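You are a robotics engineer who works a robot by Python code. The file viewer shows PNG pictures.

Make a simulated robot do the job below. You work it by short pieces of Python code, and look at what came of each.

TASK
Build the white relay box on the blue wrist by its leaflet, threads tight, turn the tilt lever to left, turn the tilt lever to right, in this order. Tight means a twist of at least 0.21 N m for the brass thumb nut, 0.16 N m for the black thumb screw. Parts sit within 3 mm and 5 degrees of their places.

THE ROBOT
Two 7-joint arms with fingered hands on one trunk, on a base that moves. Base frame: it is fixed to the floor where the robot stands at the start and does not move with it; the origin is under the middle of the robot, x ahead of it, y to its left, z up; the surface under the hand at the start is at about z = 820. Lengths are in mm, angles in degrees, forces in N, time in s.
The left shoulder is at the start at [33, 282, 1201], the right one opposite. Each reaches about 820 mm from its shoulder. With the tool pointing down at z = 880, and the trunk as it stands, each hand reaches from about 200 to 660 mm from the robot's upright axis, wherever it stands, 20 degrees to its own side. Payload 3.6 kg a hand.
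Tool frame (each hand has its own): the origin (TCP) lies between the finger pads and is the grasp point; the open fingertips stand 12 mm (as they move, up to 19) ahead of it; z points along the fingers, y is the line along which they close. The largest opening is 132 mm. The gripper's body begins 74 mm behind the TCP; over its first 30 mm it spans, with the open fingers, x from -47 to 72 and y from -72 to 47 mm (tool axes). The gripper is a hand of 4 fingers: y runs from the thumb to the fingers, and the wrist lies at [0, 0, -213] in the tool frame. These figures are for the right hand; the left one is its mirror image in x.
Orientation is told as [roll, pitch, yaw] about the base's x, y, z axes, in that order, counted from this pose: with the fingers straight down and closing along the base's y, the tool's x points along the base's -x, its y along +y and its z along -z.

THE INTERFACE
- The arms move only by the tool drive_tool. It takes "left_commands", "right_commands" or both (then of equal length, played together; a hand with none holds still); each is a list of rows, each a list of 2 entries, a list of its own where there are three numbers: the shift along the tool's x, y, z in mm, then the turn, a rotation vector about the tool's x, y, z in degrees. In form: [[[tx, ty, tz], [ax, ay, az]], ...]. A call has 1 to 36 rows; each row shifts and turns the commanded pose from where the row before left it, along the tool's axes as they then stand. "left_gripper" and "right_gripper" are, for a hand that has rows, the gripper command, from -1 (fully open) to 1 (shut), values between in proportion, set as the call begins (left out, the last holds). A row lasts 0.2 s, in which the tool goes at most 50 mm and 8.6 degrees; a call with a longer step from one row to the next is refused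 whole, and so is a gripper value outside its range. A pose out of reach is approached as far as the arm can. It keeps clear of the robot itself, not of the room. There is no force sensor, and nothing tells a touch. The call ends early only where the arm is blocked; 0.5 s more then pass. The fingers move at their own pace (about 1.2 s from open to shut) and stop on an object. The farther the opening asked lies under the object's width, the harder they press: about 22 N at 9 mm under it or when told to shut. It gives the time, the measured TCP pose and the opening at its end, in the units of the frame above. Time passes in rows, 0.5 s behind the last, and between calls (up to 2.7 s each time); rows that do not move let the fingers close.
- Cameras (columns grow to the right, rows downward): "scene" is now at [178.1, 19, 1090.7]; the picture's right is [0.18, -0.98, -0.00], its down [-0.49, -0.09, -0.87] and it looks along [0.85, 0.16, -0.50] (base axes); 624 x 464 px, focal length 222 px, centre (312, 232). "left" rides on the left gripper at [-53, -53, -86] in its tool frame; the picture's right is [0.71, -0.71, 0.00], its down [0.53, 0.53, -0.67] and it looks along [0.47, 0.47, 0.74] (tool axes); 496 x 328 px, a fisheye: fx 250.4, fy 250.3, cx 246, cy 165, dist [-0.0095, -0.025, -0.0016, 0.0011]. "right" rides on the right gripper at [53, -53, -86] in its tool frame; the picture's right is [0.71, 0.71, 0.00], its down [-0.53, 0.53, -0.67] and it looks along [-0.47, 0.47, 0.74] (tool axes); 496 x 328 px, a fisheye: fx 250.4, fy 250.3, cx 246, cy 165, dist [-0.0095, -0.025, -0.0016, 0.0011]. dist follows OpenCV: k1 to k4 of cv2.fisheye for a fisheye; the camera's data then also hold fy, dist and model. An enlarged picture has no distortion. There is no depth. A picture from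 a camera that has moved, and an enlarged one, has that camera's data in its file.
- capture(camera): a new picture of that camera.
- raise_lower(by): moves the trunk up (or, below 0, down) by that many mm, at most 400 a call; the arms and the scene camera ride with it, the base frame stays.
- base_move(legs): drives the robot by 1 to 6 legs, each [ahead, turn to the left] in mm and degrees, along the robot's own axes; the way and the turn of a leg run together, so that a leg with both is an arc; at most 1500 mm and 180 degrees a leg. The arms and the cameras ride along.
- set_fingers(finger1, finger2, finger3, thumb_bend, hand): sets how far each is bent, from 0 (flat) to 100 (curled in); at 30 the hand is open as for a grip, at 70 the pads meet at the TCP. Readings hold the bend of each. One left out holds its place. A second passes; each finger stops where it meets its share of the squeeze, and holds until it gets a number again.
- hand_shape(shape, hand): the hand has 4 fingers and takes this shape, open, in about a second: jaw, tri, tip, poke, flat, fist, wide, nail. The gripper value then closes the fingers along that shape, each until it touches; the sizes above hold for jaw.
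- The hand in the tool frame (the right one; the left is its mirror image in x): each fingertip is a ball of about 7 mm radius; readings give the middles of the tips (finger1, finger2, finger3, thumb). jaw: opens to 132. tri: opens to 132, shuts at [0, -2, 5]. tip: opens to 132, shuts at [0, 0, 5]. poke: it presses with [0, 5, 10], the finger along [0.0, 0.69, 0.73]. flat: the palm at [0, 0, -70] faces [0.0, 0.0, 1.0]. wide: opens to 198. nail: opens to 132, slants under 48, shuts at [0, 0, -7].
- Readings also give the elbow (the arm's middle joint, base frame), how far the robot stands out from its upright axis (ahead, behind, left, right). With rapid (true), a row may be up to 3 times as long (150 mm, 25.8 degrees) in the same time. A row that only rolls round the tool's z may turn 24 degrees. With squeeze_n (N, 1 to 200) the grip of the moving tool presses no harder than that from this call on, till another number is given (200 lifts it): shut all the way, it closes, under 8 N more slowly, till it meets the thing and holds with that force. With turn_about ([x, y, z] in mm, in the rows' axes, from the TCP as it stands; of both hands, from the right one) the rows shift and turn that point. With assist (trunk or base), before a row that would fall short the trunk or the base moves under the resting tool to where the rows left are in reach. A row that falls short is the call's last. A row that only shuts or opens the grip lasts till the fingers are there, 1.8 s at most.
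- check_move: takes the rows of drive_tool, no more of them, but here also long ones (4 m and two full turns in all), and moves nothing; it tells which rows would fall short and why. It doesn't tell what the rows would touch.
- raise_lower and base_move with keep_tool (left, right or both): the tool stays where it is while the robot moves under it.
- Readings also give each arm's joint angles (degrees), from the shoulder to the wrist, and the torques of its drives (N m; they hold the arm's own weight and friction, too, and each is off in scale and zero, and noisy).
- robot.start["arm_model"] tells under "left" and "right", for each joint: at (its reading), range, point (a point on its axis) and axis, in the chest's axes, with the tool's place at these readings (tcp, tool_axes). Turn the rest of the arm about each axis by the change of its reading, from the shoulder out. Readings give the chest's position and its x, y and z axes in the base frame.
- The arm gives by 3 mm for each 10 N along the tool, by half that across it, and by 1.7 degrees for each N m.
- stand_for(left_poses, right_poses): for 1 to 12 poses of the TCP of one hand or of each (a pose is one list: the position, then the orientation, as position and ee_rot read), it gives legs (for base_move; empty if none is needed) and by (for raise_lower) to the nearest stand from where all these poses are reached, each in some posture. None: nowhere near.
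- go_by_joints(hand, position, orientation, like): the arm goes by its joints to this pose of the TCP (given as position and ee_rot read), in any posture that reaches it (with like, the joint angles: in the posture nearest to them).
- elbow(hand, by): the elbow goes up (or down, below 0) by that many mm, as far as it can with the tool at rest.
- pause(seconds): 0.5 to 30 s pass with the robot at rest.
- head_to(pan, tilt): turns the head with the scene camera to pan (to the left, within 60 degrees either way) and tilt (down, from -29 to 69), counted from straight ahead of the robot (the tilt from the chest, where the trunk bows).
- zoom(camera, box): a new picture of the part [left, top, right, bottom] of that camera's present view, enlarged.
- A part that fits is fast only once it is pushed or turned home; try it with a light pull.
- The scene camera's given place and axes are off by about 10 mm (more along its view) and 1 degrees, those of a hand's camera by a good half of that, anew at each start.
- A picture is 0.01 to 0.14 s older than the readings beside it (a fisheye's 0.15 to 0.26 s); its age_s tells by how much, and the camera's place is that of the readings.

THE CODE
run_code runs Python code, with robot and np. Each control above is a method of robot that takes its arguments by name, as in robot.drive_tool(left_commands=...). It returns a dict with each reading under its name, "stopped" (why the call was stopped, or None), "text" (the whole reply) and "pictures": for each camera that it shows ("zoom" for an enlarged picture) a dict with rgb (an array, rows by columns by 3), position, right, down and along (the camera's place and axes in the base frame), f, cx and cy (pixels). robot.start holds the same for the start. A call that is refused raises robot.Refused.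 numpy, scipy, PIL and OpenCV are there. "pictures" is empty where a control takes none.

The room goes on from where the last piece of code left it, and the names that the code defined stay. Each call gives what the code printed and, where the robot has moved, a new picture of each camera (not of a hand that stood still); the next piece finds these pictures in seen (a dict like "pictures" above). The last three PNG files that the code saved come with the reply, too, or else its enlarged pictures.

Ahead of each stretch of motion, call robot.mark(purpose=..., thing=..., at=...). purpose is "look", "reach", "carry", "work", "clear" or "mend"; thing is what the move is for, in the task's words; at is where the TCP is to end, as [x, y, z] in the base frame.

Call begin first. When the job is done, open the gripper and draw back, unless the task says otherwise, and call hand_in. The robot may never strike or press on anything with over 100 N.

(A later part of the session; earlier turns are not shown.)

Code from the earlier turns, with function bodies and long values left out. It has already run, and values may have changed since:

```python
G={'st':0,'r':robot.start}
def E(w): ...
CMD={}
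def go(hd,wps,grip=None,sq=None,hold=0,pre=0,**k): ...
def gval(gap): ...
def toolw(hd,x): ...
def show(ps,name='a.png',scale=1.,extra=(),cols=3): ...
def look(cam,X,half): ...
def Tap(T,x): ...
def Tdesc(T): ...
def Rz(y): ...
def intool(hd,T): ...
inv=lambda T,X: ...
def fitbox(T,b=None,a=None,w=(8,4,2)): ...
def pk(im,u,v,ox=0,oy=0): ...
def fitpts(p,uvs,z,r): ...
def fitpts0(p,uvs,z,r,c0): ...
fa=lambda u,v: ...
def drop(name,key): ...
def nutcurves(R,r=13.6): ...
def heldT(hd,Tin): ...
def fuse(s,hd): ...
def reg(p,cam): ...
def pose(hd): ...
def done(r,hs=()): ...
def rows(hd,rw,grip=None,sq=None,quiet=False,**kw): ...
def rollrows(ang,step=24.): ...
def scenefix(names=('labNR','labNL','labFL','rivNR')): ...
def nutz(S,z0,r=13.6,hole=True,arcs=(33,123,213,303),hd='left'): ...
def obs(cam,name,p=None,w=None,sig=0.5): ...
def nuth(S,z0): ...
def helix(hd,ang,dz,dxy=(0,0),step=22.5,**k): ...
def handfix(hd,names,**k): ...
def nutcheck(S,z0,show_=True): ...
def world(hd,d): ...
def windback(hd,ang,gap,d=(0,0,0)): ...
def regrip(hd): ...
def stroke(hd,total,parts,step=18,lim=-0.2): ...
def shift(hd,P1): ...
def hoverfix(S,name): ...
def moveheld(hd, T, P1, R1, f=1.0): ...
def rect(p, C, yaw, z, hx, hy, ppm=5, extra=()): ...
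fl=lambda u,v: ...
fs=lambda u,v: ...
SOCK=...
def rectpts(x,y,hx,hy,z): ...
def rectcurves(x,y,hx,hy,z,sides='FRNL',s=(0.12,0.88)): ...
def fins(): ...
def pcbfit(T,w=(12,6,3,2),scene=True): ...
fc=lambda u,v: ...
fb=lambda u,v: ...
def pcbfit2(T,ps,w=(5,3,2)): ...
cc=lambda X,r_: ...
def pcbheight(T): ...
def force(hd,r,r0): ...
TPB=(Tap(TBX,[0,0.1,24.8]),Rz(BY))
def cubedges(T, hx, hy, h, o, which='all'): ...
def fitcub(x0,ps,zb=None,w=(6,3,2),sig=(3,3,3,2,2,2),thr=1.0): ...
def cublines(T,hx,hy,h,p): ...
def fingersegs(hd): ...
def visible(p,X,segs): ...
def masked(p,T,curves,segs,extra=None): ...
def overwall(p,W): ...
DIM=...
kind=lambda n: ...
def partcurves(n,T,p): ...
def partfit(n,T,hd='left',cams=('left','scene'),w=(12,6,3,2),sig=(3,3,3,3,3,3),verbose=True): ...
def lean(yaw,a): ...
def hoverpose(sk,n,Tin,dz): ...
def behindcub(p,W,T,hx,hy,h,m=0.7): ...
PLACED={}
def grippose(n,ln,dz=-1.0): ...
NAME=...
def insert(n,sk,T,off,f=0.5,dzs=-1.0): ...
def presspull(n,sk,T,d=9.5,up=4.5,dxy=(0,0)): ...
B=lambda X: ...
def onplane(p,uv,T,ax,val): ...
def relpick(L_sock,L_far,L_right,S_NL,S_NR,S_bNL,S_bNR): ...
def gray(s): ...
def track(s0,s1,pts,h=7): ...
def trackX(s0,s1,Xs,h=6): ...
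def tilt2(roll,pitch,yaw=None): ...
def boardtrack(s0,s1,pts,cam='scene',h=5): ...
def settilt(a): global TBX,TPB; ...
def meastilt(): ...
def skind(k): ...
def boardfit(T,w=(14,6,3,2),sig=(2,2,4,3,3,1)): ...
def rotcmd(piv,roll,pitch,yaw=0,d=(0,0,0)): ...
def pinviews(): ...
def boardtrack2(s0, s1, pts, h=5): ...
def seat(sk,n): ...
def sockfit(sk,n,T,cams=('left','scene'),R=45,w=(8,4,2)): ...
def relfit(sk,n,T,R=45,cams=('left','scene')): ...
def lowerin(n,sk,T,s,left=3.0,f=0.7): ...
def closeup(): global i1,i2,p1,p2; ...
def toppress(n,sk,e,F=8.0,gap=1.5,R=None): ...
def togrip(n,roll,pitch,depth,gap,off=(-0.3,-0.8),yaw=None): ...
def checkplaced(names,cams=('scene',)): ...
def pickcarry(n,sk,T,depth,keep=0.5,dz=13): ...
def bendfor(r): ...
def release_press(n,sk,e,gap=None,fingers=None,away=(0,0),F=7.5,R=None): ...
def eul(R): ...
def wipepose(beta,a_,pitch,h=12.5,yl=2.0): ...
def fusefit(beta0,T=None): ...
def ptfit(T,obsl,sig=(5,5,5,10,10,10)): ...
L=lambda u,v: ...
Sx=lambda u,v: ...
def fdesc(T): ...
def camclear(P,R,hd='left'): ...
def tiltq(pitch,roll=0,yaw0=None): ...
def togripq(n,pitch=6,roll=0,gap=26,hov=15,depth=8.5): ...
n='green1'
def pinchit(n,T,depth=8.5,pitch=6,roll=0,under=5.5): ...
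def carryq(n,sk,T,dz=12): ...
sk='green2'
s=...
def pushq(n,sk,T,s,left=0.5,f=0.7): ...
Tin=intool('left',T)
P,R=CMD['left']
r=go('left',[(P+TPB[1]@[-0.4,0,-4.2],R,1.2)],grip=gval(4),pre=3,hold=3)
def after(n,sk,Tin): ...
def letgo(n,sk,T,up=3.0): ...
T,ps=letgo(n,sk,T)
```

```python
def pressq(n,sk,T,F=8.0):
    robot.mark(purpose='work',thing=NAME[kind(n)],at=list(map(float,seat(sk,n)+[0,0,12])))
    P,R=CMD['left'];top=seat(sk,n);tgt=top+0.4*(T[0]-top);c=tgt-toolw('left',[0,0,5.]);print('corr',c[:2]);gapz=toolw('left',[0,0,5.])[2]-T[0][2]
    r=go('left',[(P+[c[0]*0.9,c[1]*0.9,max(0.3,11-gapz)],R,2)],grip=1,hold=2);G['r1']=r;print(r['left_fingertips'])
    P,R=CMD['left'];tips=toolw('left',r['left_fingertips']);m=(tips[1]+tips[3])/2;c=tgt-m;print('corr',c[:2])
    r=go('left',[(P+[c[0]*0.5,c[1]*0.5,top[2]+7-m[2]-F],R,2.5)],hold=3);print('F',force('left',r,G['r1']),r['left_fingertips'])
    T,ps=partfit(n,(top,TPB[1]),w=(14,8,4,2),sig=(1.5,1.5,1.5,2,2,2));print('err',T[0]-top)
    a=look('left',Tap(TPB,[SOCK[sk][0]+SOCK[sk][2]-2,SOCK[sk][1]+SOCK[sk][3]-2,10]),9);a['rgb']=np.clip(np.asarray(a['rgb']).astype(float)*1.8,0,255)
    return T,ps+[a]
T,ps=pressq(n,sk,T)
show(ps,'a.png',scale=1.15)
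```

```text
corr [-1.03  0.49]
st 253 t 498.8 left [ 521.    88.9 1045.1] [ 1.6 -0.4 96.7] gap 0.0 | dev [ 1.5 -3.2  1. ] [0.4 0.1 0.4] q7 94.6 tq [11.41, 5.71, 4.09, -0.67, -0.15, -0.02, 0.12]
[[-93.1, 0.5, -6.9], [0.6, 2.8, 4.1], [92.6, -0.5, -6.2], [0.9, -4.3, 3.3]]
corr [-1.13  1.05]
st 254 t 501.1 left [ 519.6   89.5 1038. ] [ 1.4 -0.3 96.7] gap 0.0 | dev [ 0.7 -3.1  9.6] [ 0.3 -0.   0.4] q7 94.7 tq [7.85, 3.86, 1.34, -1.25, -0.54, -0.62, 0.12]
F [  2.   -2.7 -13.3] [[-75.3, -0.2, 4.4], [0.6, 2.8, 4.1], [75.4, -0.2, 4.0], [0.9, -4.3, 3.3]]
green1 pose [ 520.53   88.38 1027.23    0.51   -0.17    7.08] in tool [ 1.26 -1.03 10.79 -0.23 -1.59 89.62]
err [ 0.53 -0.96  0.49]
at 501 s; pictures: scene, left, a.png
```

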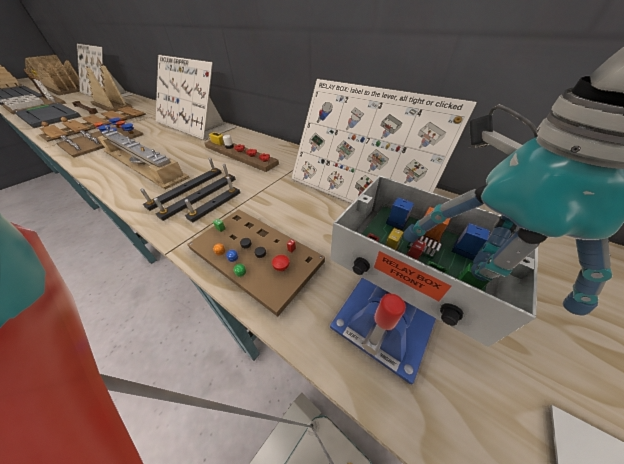

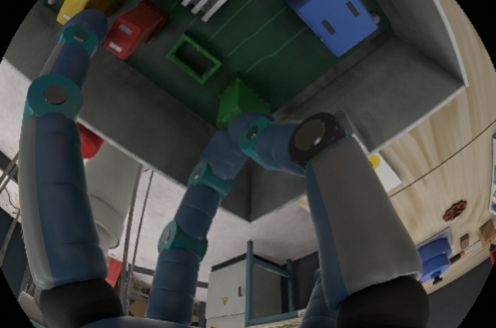

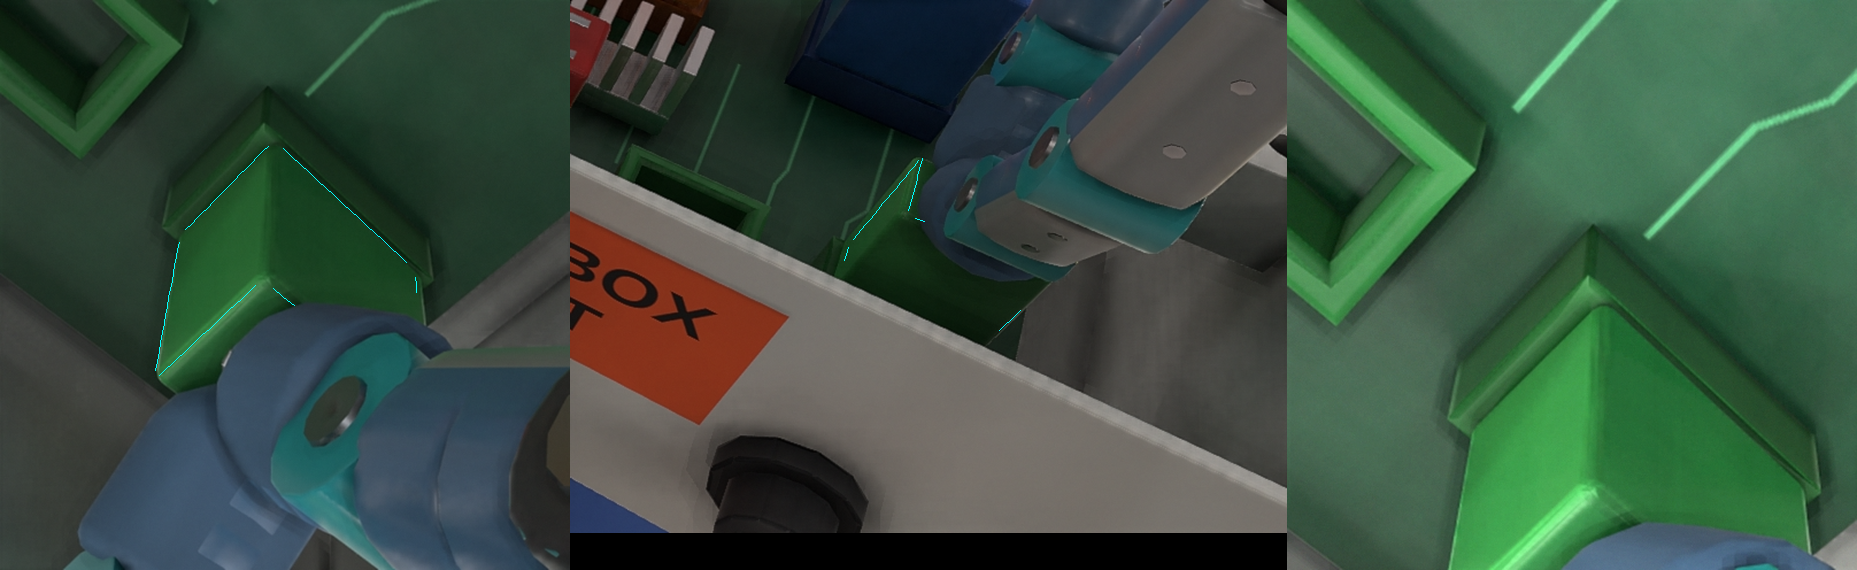

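```python
PLACED['green2']='green1'
n='red1';sk='red1'
T,ps=togripq(n,pitch=7,roll=-3,gap=26,depth=9)
o=checkplaced(['yellow','red2','green2'])
T,ps2=pinchit(n,T,depth=9,pitch=7,roll=-3,under=8)
show(ps2+o,'a.png',scale=1.0,cols=3)
```

```text
st 255 t 502.0 left [ 519.3   91.4 1042.3] [ 1.5 -0.4 96.7] gap 0.0 | dev [ 0.4 -1.2  1.8] [0.4 0.1 0.4] q7 95.0 tq [11.73, 5.9, 3.86, -0.47, -0.1, 0.13, 0.1]
(array([  67.,   52., -114.,   91.,  -92.,   40.,   55.]), np.float64(0.1))
st 256 t 506.1 left [502.1 390.2 876.3] [ 7.   2.8 96.9] gap 25.0 | dev [-2.1 -2.5  2.8] [0.2 0.  0.5] q7 56.7 tq [10.57, 7.26, 2.88, 0.32, -0.12, 0.0, 0.11]
red1 pose [502.2  390.06 866.37   0.04  -0.19   6.69] in tool [-0.36 -1.3   9.81 -2.9  -7.19 90.24]
[[-91.6, -0.1, -5.4], [0.0, 19.4, 6.0], [92.8, -0.1, -7.0], [0.0, -19.8, 5.1]]
yellow [-0.2  0.2  0.2] [-0.8  0.  -2. ]
red2 [ 0.  -0.3  0.7] [ 0.3 -0.7  0.5]
green2 [-0.1 -0.2  0.2] [ 0.2 -0.   0.6]
st 257 t 507.2 left [504.5 390.7 862.3] [ 7.   2.8 96.7] gap 25.0 | dev [-0.5 -2.2  3.1] [0.4 0.  0.5] q7 55.2 tq [10.14, 6.83, 2.9, -0.08, -0.17, -0.05, 0.11]
miss [1.57 0.27 0.62]
st 258 t 509.1 left [504.7 390.9 862.4] [ 7.   2.8 96.8] gap 13.3 | dev [-0.4 -2.   3.2] [0.4 0.  0.6] q7 55.3 tq [10.22, 6.53, 2.7, 0.31, -0.11, 0.01, 0.12]
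[[-83.8, -0.3, -0.5], [0.2, 11.1, 3.7], [79.4, 0.1, 1.4], [-1.0, -12.1, 4.2]] 13.3
red1 pose [503.15 390.32 868.35   0.02   1.5    7.35] in tool [ 0.65  2.28 -5.73 -2.7  -5.5  89.42]
tips in part [array([-9.7,  0.1, -8.6]), array([ 13.4,   1. , -11.3])]
at 509 s; pictures: scene, left, a.png
```

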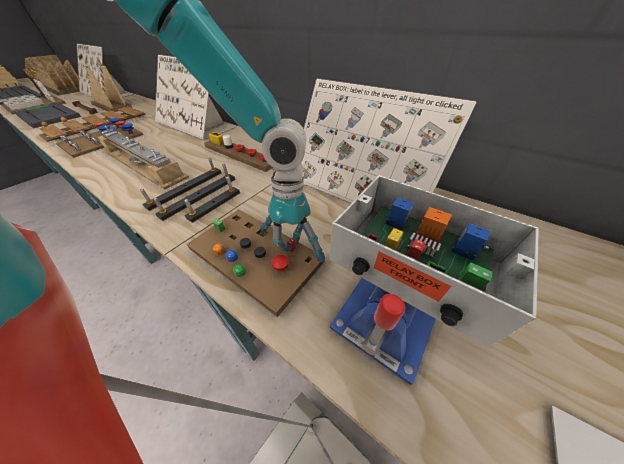

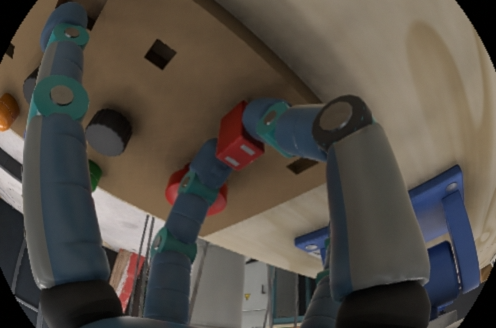

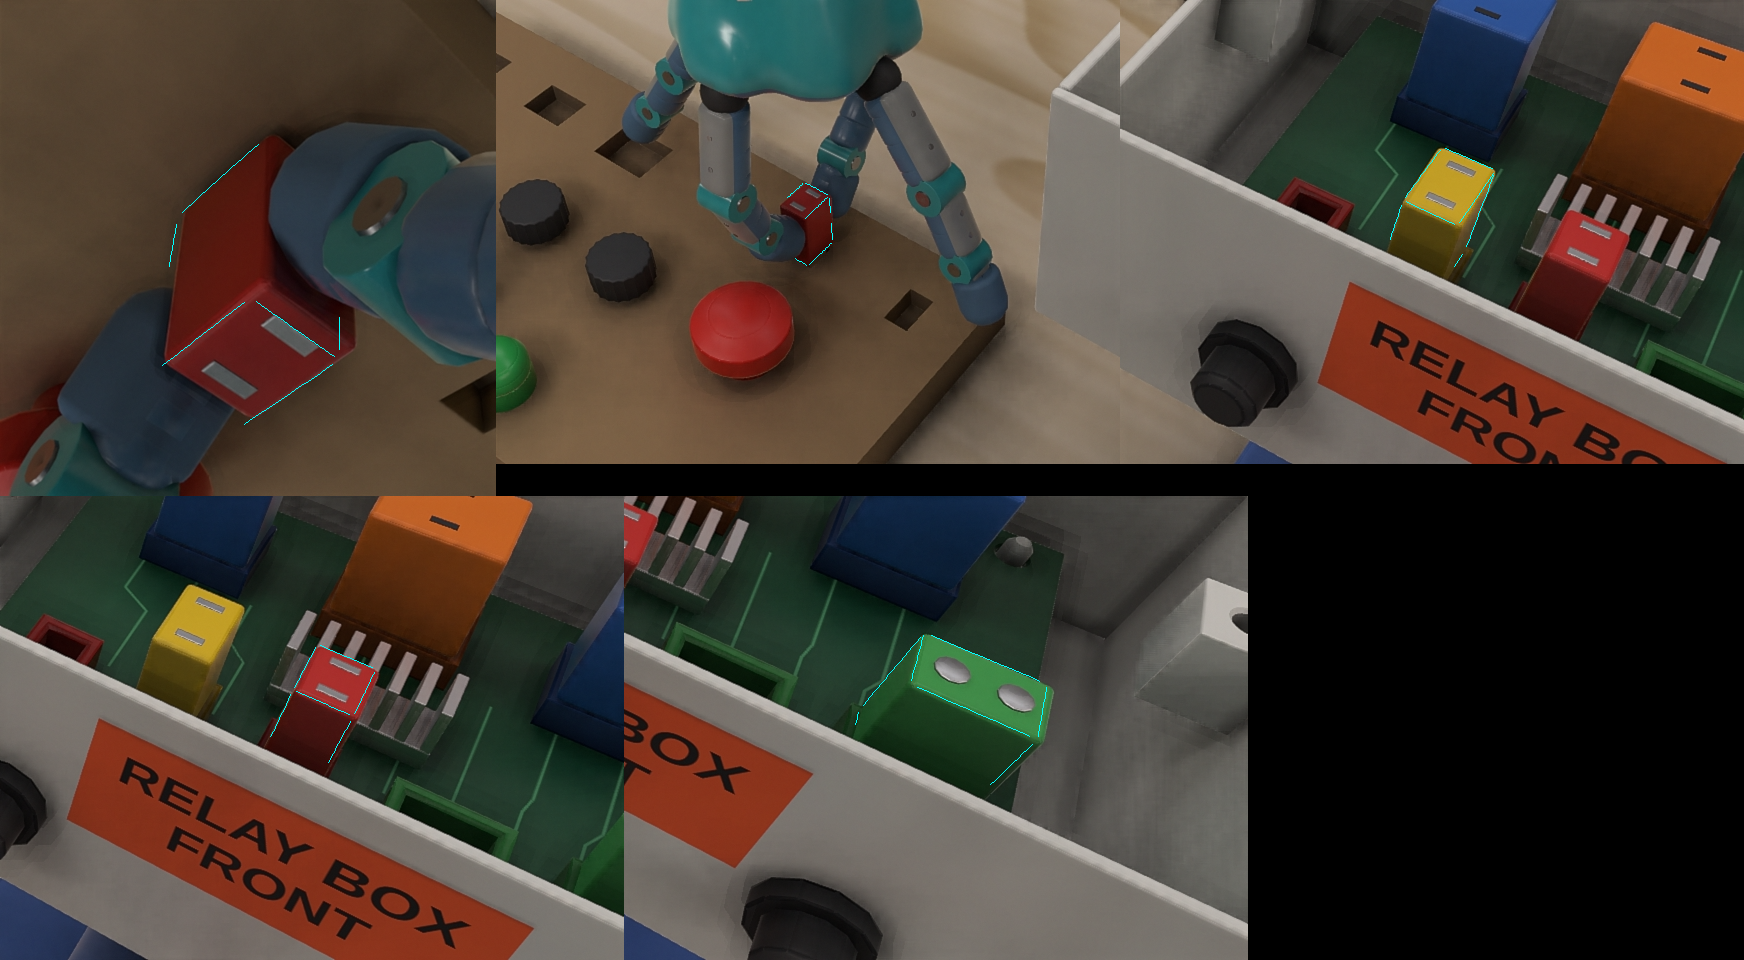

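```python
T1=(T[0]+Rz(6.7)@[2.0,0.2,-0.8],E(Rz(6.7)@[0,3.5,0])@T[1])
T,ps=partfit(n,T1,w=(8,6,4,2));print('tips in part',[inv(T,toolw('left',G['r']['left_fingertips'][i])).round(1) for i in (1,3)])
show(ps,'a.png',scale=1.3)
```

```text
red1 pose [505.35 390.66 868.09  -0.33   3.66   7.07] in tool [ 0.56  0.04 -5.75 -2.37 -3.33 89.6 ]
tips in part [array([-11.6,   0.1,  -8.8]), array([ 11.6,   1. , -10.7])]
at 509 s; pictures: a.png
```

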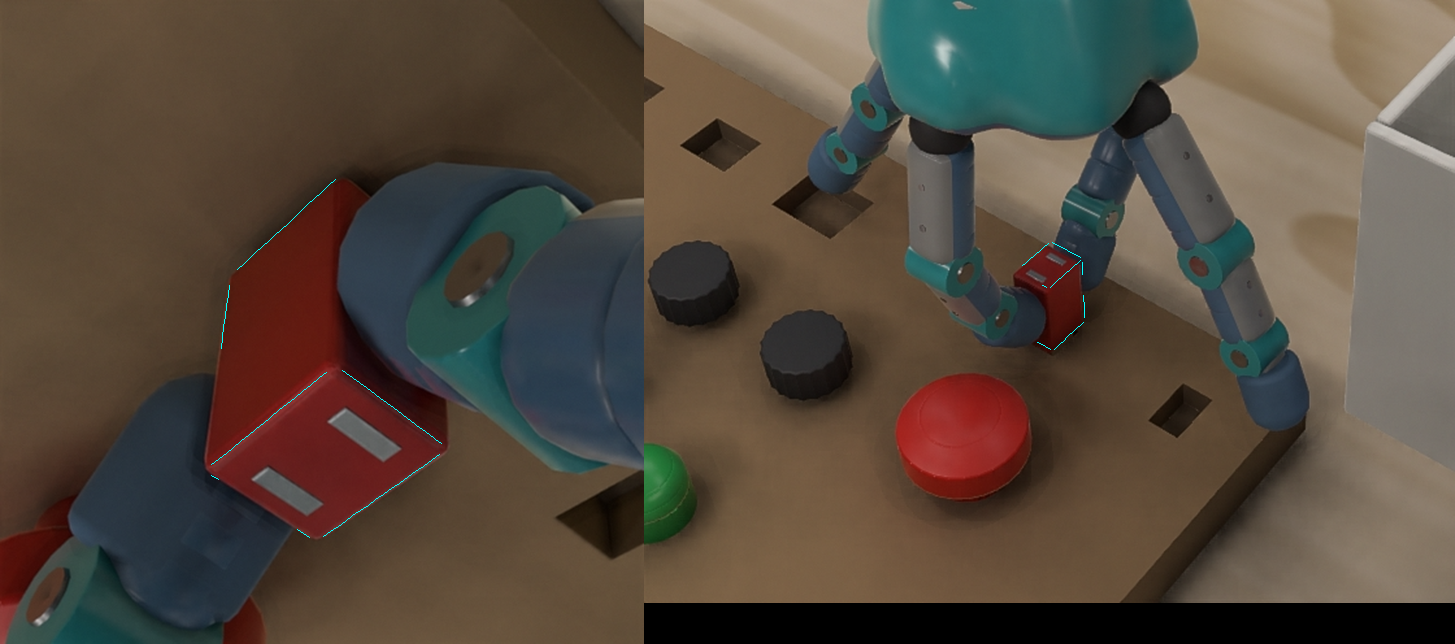

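```python
T,ps,Tin0=carryq(n,sk,T,dz=12)
print('tips in part',[inv(T,toolw('left',G['r']['left_fingertips'][i])).round(1) for i in (1,3)])
s,pv=relfit(sk,n,T)
show(pv,'a.png',scale=1.1,cols=3)
```

```text
(array([  89.,   42., -107.,  112.,  -92.,   55.,   89.]), np.float64(0.1))
st 259 t 513.0 left [ 505.1  212.9 1036.2] [ 3.4  1.9 96.4] gap 13.3 | dev [-0.8 -0.3  4.6] [0.  0.1 0.3] q7 89.2 tq [11.13, 5.49, 3.75, 0.13, -0.14, -0.05, 0.1]
[[-83.8, -0.3, -0.5], [0.2, 11.1, 3.7], [75.8, -0.2, 3.7], [-1.0, -12.1, 4.2]]
red1 pose [ 505.32  211.89 1041.54    1.67    0.94    5.29] in tool [ 1.2   0.21 -5.31 -3.59 -2.44 91.07]
tips in part [array([-11.3,   0.3,  -8.6]), array([ 11.8,   1.8, -10.2])]
left socket shift [ 0.31 -0.08  0.  ] foot-socket [-1.14  1.71  7.15]
scene socket shift [ 0.65 -0.01  0.  ] foot-socket [-1.48  1.64  7.15]
left rel [-1.19  1.67  7.15] per mm up [0.55 0.47]
scene rel [-0.96  1.62  7.15] per mm up [-1.02 -0.28]
foot-socket [-1.1   1.66] dz 0.1
at 513 s; pictures: scene, left, a.png
```

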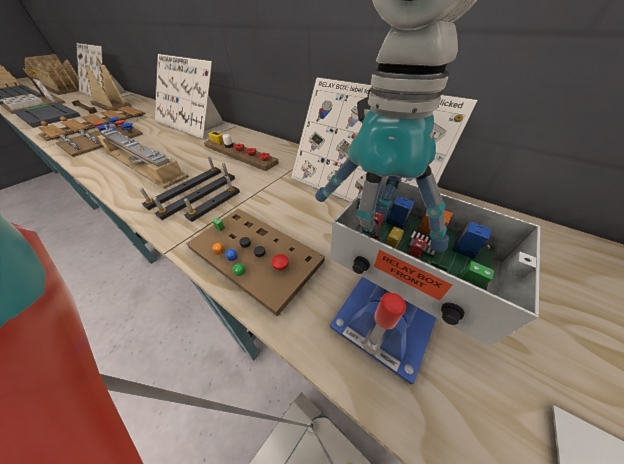

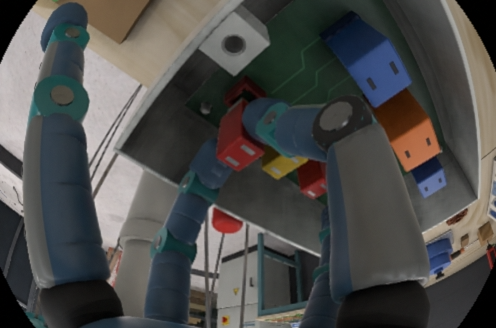

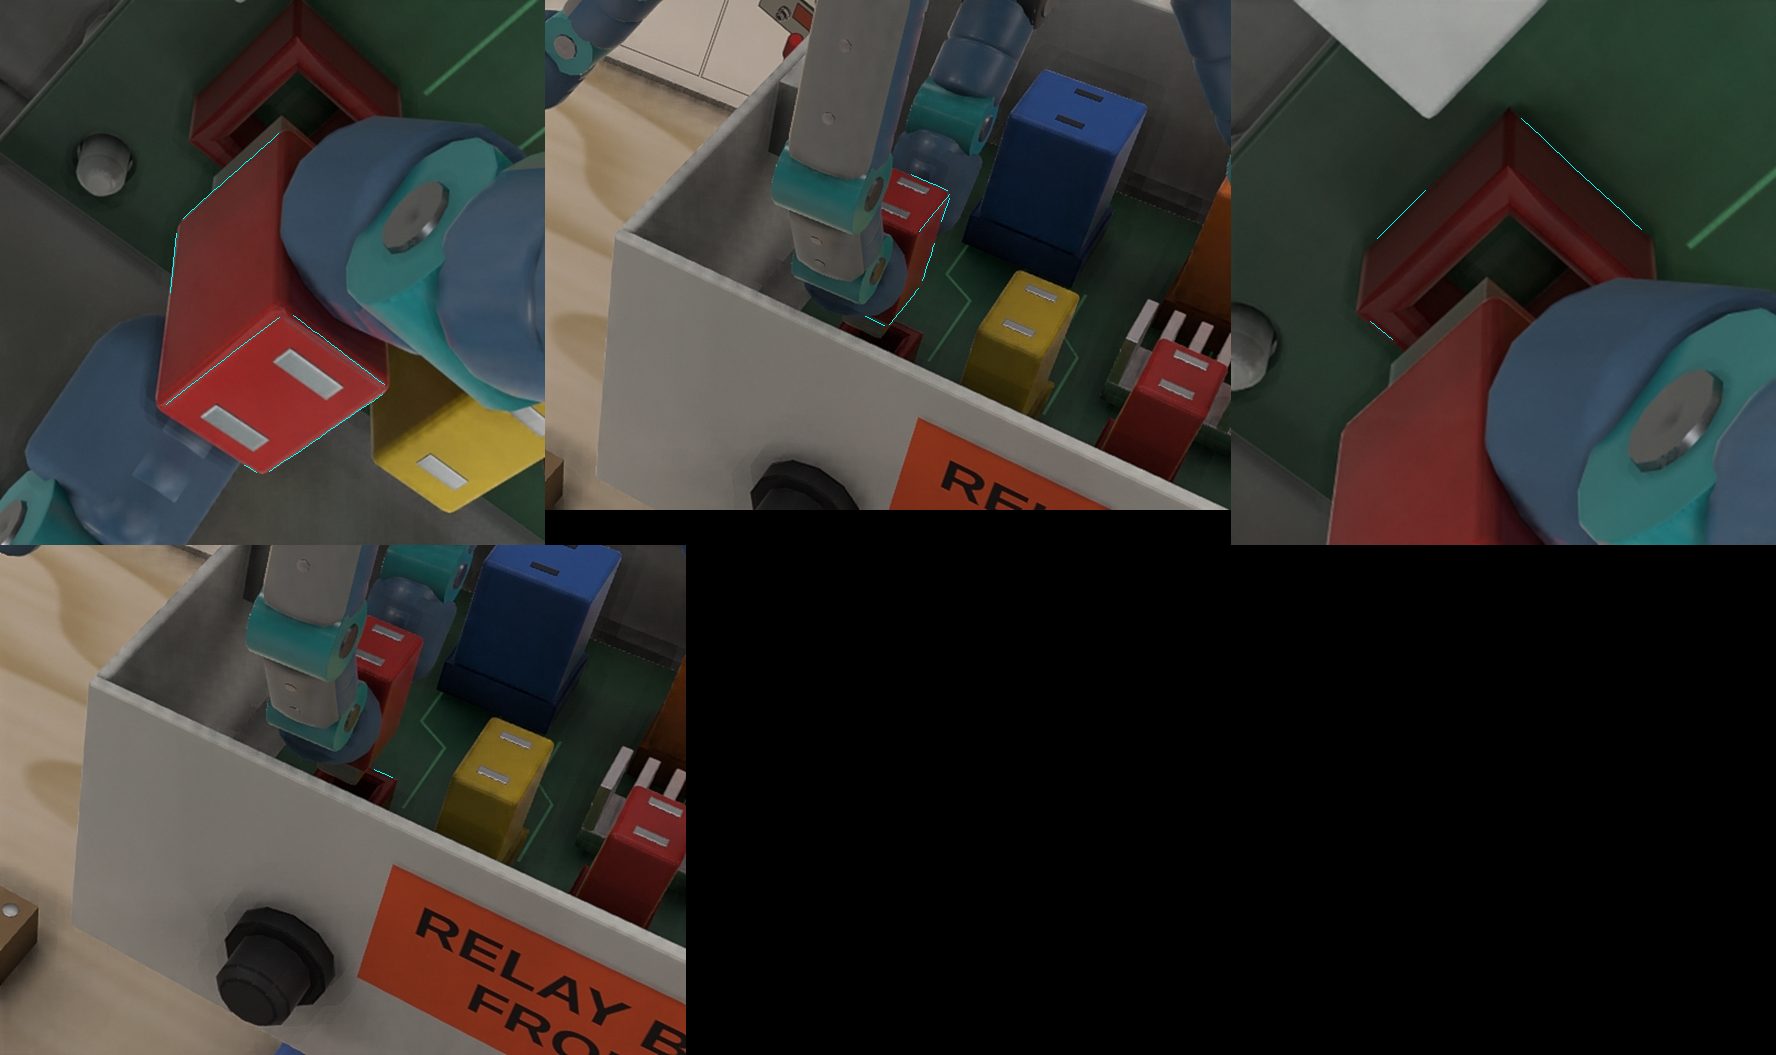

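```python
T,ps,e=pushq(n,sk,T,s,left=-1.5)
show(ps,'a.png',scale=1.15)
```

```text
height 14.240674459782895
st 260 t 515.3 left [ 506.8  209.4 1021.2] [ 2.9  2.7 97.2] gap 13.3 | dev [-0.  -2.6  5.3] [0.  0.2 0.1] q7 90.8 tq [9.4, 4.87, 2.43, -0.31, -0.33, 0.01, 0.1]
F [ 0.7 -0.1 -6. ] [[-83.8, -0.3, -0.5], [0.3, 10.6, 3.3], [74.9, -0.1, 3.9], [-0.9, -10.1, 2.7]]
red1 pose [ 507.84  209.04 1026.51    0.38    2.99    6.55] in tool [ 0.78 -0.73 -5.32 -3.08  0.17 90.56]
err [ 2.31 -2.05 -0.88]
at 515 s; pictures: scene, left, a.png
```

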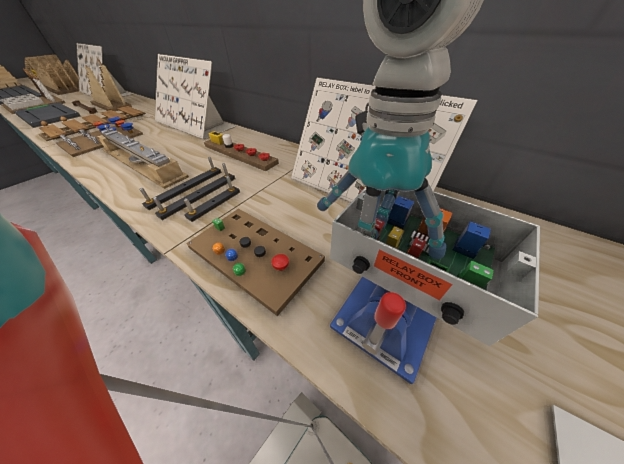

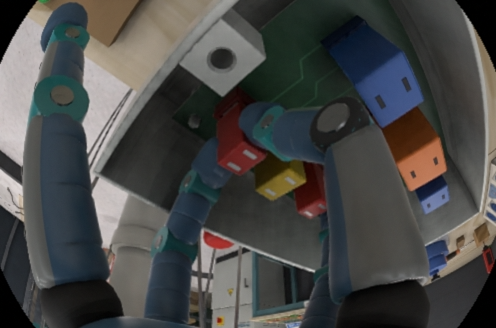

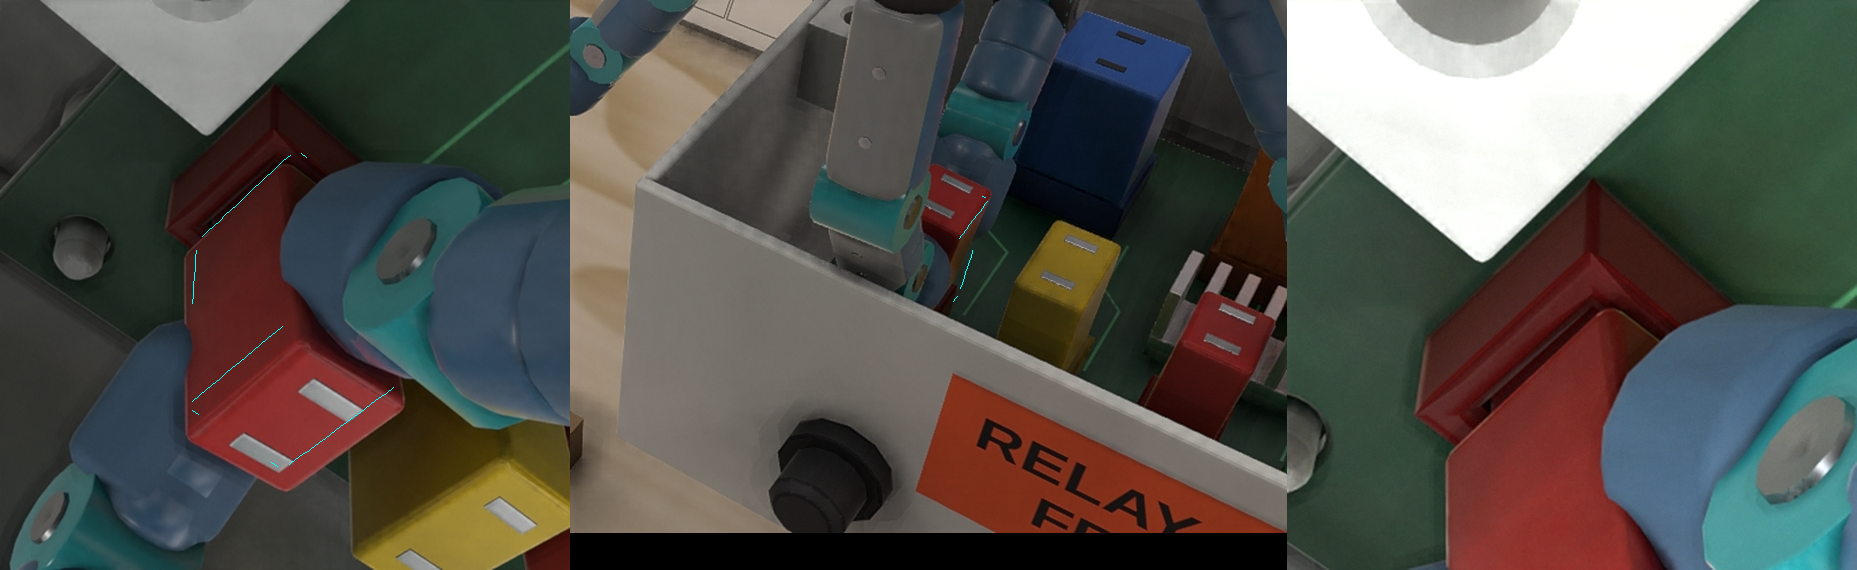

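```python
T1=(seat(sk,n)+[1,-1,4.2],TPB[1])
T,ps=partfit(n,T1,w=(14,8,4,2),sig=(2,2,2,3,3,3));print('err',T[0]-seat(sk,n),'tips in part',[inv(T,toolw('left',G['r']['left_fingertips'][i])).round(1) for i in (1,3)])
s,pv=relfit(sk,n,T)
show(ps,'a.png',scale=1.4)
```

```text
red1 pose [ 505.51  208.2  1029.7     4.96   -2.45    8.96] in tool [ 1.47  1.85 -8.36 -7.55 -5.38 88.4 ]
err [-0.02 -2.89  2.31] tips in part [array([ -9.8,  -0. , -10.9]), array([ 10.9,   0.4, -12.3])]
left socket shift [ 0.3  -0.6   0.01] foot-socket [ 0.42  0.37 -4.54]
left rel [ 0.49  0.43 -4.54] per mm up [0.55 0.49]
foot-socket [0.49 0.43] dz 0.0
at 515 s; pictures: a.png
```

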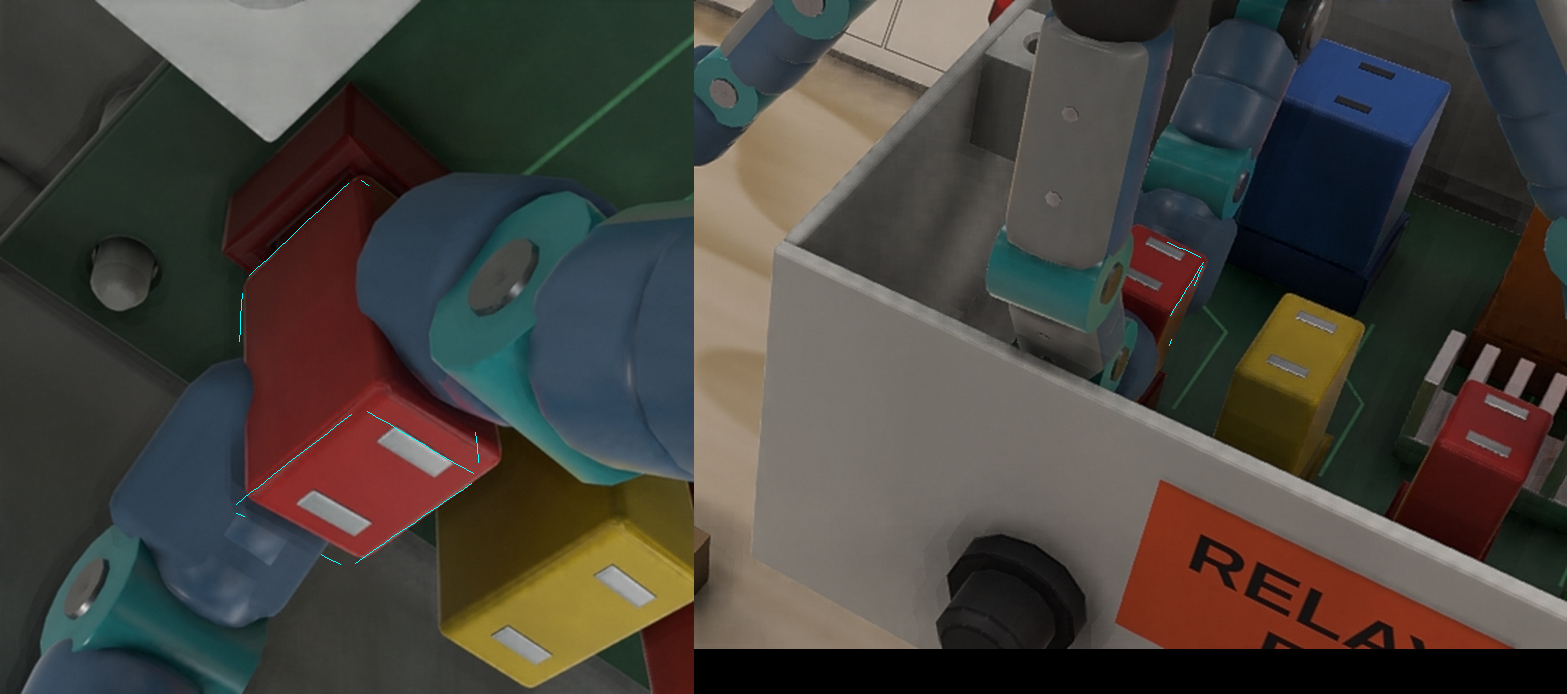

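```python
a,b=ps;S=1.4;hx,hy,hh=7.45,5.85,25.7
ob=[(a,[hx,hy,-.15],L(381,383)),(a,[-hx,hy,-.15],L(247,490)),(a,[-hx,-hy,-.15],L(362,559)),(a,[hx,-hy,-.15],L(499,458)),(a,[hx,hy,-hh],L(361,176)),(a,[-hx,hy,-hh],L(245,284)),
    (b,[hx,hy,-.15],Sx(1138,225)),(b,[hx,-hy,-.15],Sx(1206,258))]
T=ptfit(T,ob);print(Tdesc(T),T[0]-seat(sk,n),'foot',inv(TPB,Tap(T,[0,0,-32.8])),SOCK[sk])
T,ps=partfit(n,T,w=(4,3,3,2));print('err',T[0]-seat(sk,n),'foot',inv(TPB,Tap(T,[0,0,-32.8])),'tips in part',[inv(T,toolw('left',G['r']['left_fingertips'][i])).round(1) for i in (1,3)])
show(ps,'a.png',scale=1.4)
```

```text
res [ 1.3 -1.2 -0.2  3.1 -1.3 -1.1 -2.2 -0.9 -0.  -0.7  1.3  0.3  1.3  0.3  1.2 -0.7]
[ 507.61  208.73 1029.55    3.97    2.55    7.53] [ 2.07 -2.35  2.16] foot [-29.8   60.91   4.68] (-29.9, 61.5, 8.2, 7.8)
red1 pose [ 507.6   208.4  1029.45    5.01    2.51    6.99] in tool [ 1.52 -0.26 -8.21 -7.69 -0.34 90.15]
err [ 2.07 -2.69  2.05] foot [-29.8   61.19   4.61] tips in part [array([-10.9,  -0.3, -11.5]), array([  9.8,   1. , -11.2])]
at 515 s; pictures: a.png
```

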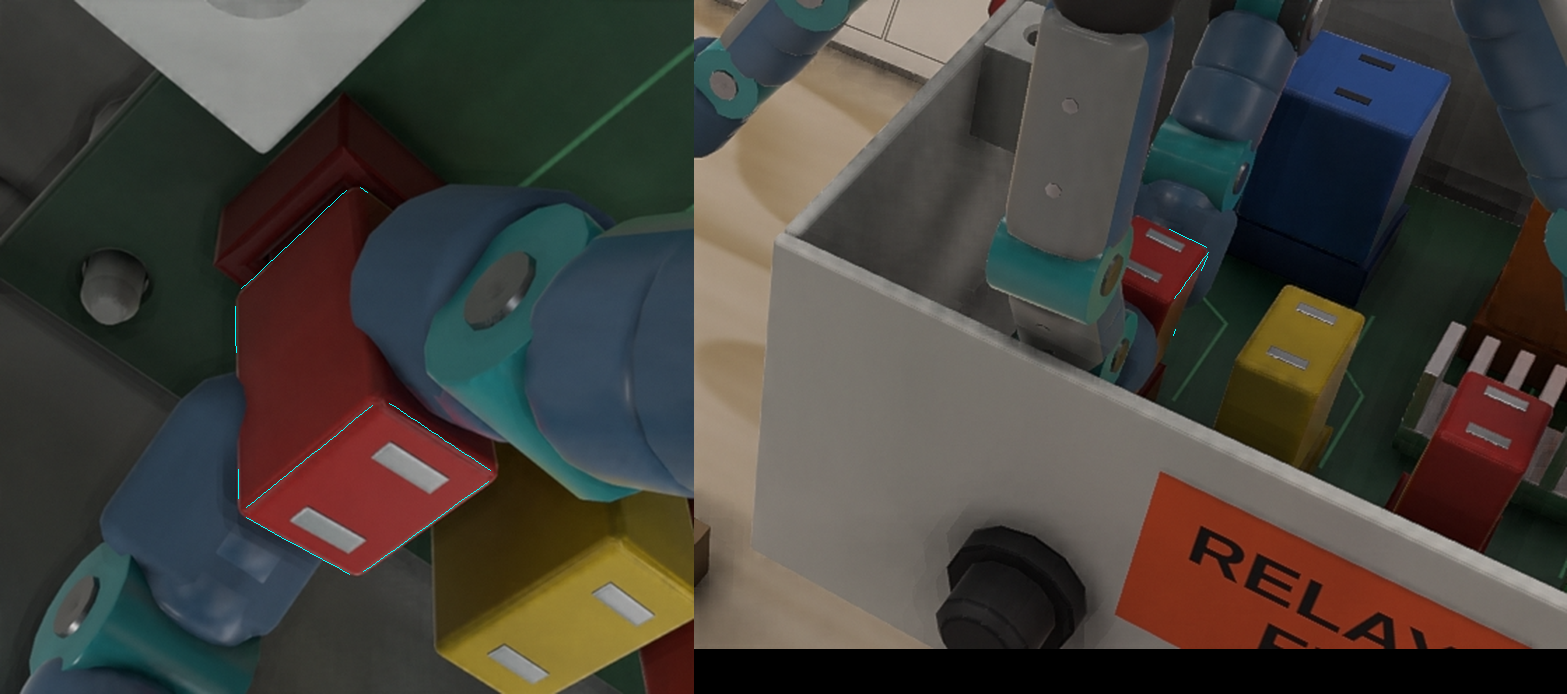

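```python
P,R=CMD['left'];r=go('left',[(P+[-1.0,2.6,0.3],R,1.5)],hold=1);print('F',force('left',r,G['r0']))
T=(seat(sk,n)+[1.0,-0.8,2.3],E([1.5,1.2,0])@TPB[1])
def letgo(n,sk,T,up=2.5,roll=0):
    P,R=CMD['left'];w=2*DIM[kind(n)][0];h=T[0][2]-seat(sk,n)[2]
    Rt=tiltq(1.5,roll);top=seat(sk,n);dev=np.array([0.6,-2.3,2.0]);P1=top+[0,0,h+11.5]-Rt@[0,0,5.]-dev
    r=go('left',[(P+[0,0,up],R,1.3),(P+[0.3,0,up+1.5],R,0.7),(P+[0.5,0,up+10],R,4),(P1,Rt,6)],grip=gval(w+4.5),ease=False,hold=2);G['r1']=r
    T,ps=partfit(n,T,w=(12,8,4,2),sig=(1.5,1.5,1.5,3,3,3));print('err',T[0]-seat(sk,n),r['left_fingertips']);return T,ps
T,ps=letgo(n,sk,T,roll=-1)
show(ps,'a.png',scale=1.3)
```

```text
st 261 t 516.0 left [ 505.8  212.1 1021.3] [ 2.8  2.7 97.3] gap 13.9 | dev [-0.  -2.6  5.2] [0.  0.2 0.2] q7 90.9 tq [9.72, 5.59, 2.46, 0.09, -0.17, 0.36, 0.15]
F [-0.3  1.6 -3.3]
st 262 t 518.4 left [ 505.5  211.  1046.6] [ 1.8  1.  96.7] gap 21.0 | dev [ 0.5 -2.5  2.4] [-0.   0.3  0.4] q7 92.1 tq [11.36, 5.15, 3.69, 0.04, -0.19, 0.03, 0.16]
red1 pose [ 506.03  211.45 1029.4     1.05   -3.07    6.08] in tool [-0.73 -1.07 17.15 -2.06 -4.81 90.66]
err [0.5  0.37 2.01] [[-93.9, -1.0, -7.6], [-0.3, 16.0, 4.9], [92.3, -0.1, -5.8], [0.1, -16.6, 4.9]]
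at 518 s; pictures: scene, left, a.png
```

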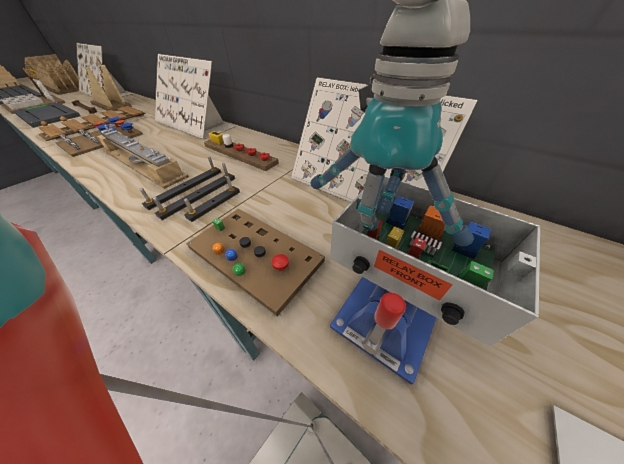

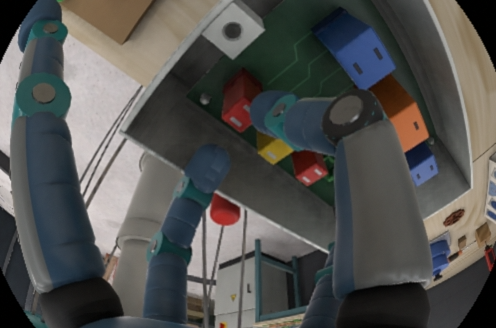

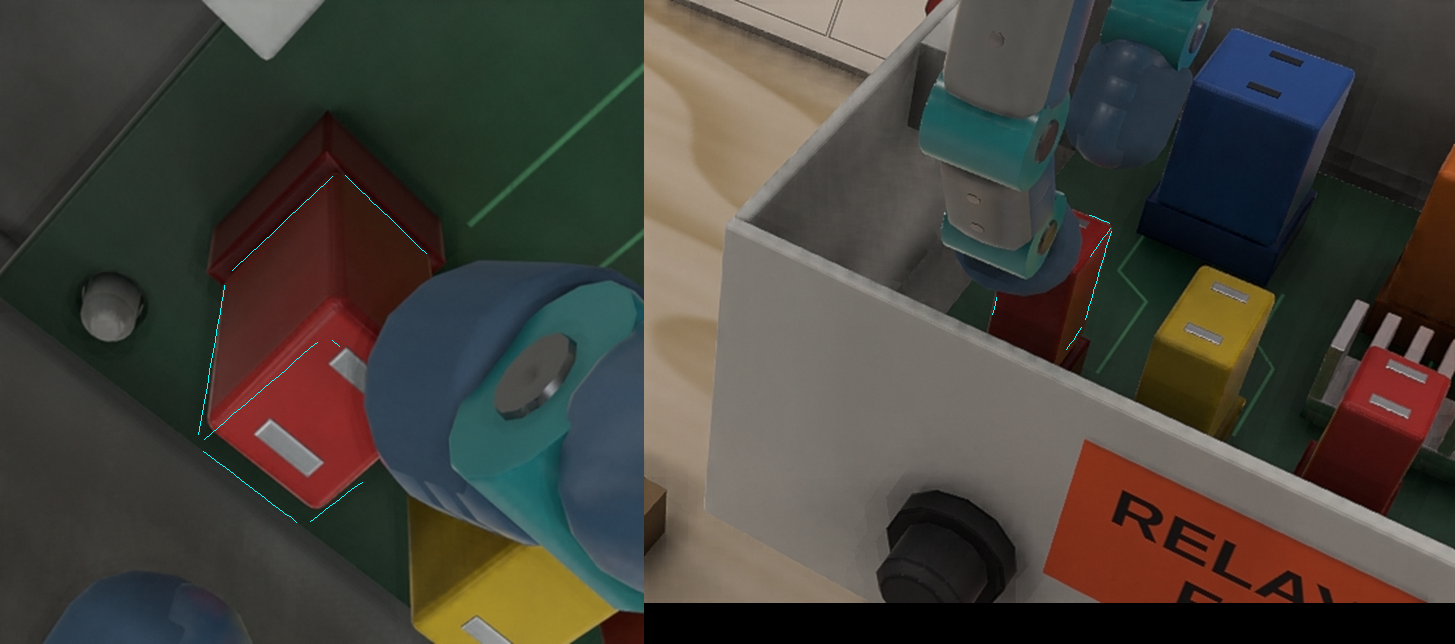

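```python
T=(seat(sk,n)+[1.8,0.4,2.0],TPB[1])
T,ps=pressq(n,sk,T,F=7.5)
show(ps,'a.png',scale=1.15)
```

```text
corr [0.85 0.39]
st 263 t 520.1 left [ 504.9  210.3 1047.1] [ 1.8  1.  96.6] gap 0.0 | dev [-0.9 -3.5  2.6] [-0.   0.3  0.3] q7 91.9 tq [10.95, 4.79, 3.76, -0.18, -0.15, -0.05, 0.1]
[[-82.2, 0.0, 1.5], [-0.4, 3.6, 4.4], [83.3, 0.0, 0.2], [0.9, -2.9, 4.3]]
corr [1.81 1.31]
st 264 t 522.4 left [ 505.1  211.4 1038.1] [ 1.5  1.  96.8] gap 0.0 | dev [-1.7 -3.1  9.5] [ 0.1 -0.   0.5] q7 92.7 tq [7.34, 3.07, 1.45, -0.41, -0.42, -0.78, 0.13]
F [  1.4  -3.2 -13.4] [[-82.2, 0.3, 1.2], [-0.4, 3.6, 4.4], [83.3, 0.0, 0.2], [0.9, -2.9, 4.3]]
red1 pose [ 505.07  211.15 1025.69   -0.69    0.01    6.28] in tool [ 0.07 -0.3  12.39 -0.28 -1.43 90.49]
err [-0.46  0.06 -1.7 ]
at 522 s; pictures: scene, left, a.png
```

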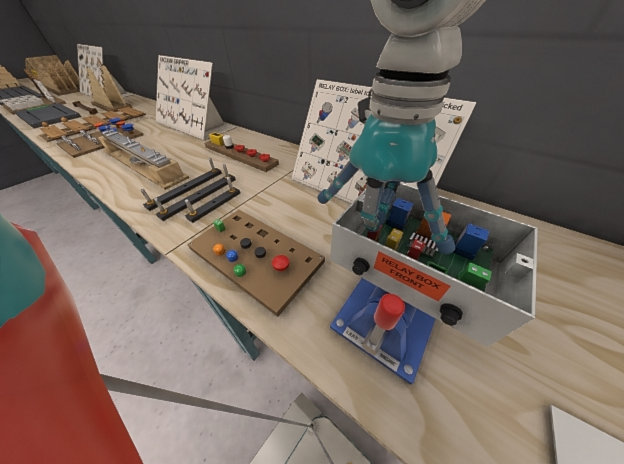

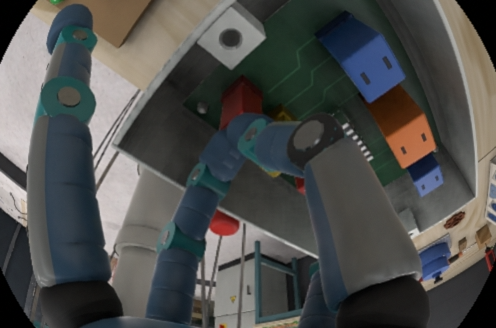

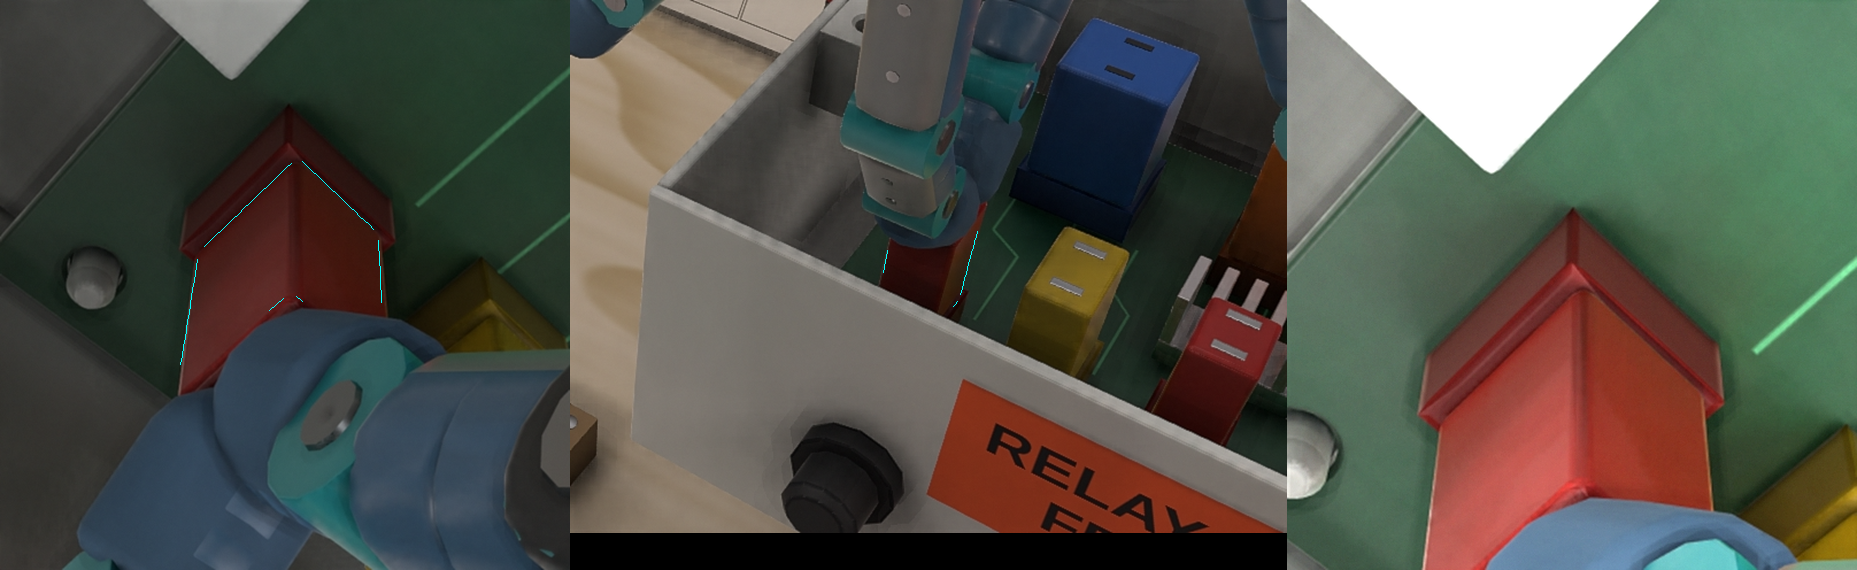

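```python
PLACED['red1']='red1'
n='green2';sk='green1'
T,ps=togripq(n,pitch=7,roll=0,gap=26,depth=8.5)
print('finger1',toolw('left',G['r']['left_fingertips'][0]))
p=look('scene',[415,680,870],45)
show(ps+[p],'a.png',scale=1.0,cols=3)
```

```text
st 265 t 523.3 left [ 505.6  212.8 1044.4] [ 1.6  1.  96.8] gap 0.0 | dev [-1.1 -1.7  3.8] [0.  0.1 0.5] q7 92.4 tq [11.17, 5.25, 3.82, 0.2, -0.11, 0.05, 0.07]
(array([  61.,   72., -120.,   89.,  -84.,   33.,   28.]), np.float64(0.1))
st 266 t 527.1 left [427.4 575.5 876. ] [ 6.9 -0.1 96.9] gap 25.2 | dev [-2.8 -1.5  1.7] [ 0.1 -0.   0.3] q7 29.9 tq [8.15, 9.61, 2.32, -0.38, -0.21, 0.08, 0.14]
green2 pose [428.83 574.66 865.25  -0.14   0.38   7.88] in tool [ 1.03 -2.6  10.52  0.4  -6.57 88.98]
[[-96.2, 0.0, -8.4], [0.2, 19.0, 4.8], [92.0, 0.3, -5.8], [-0.1, -19.6, 5.1]]
finger1 [416.93 671.11 884.57]
at 527 s; pictures: scene, left, a.png
```

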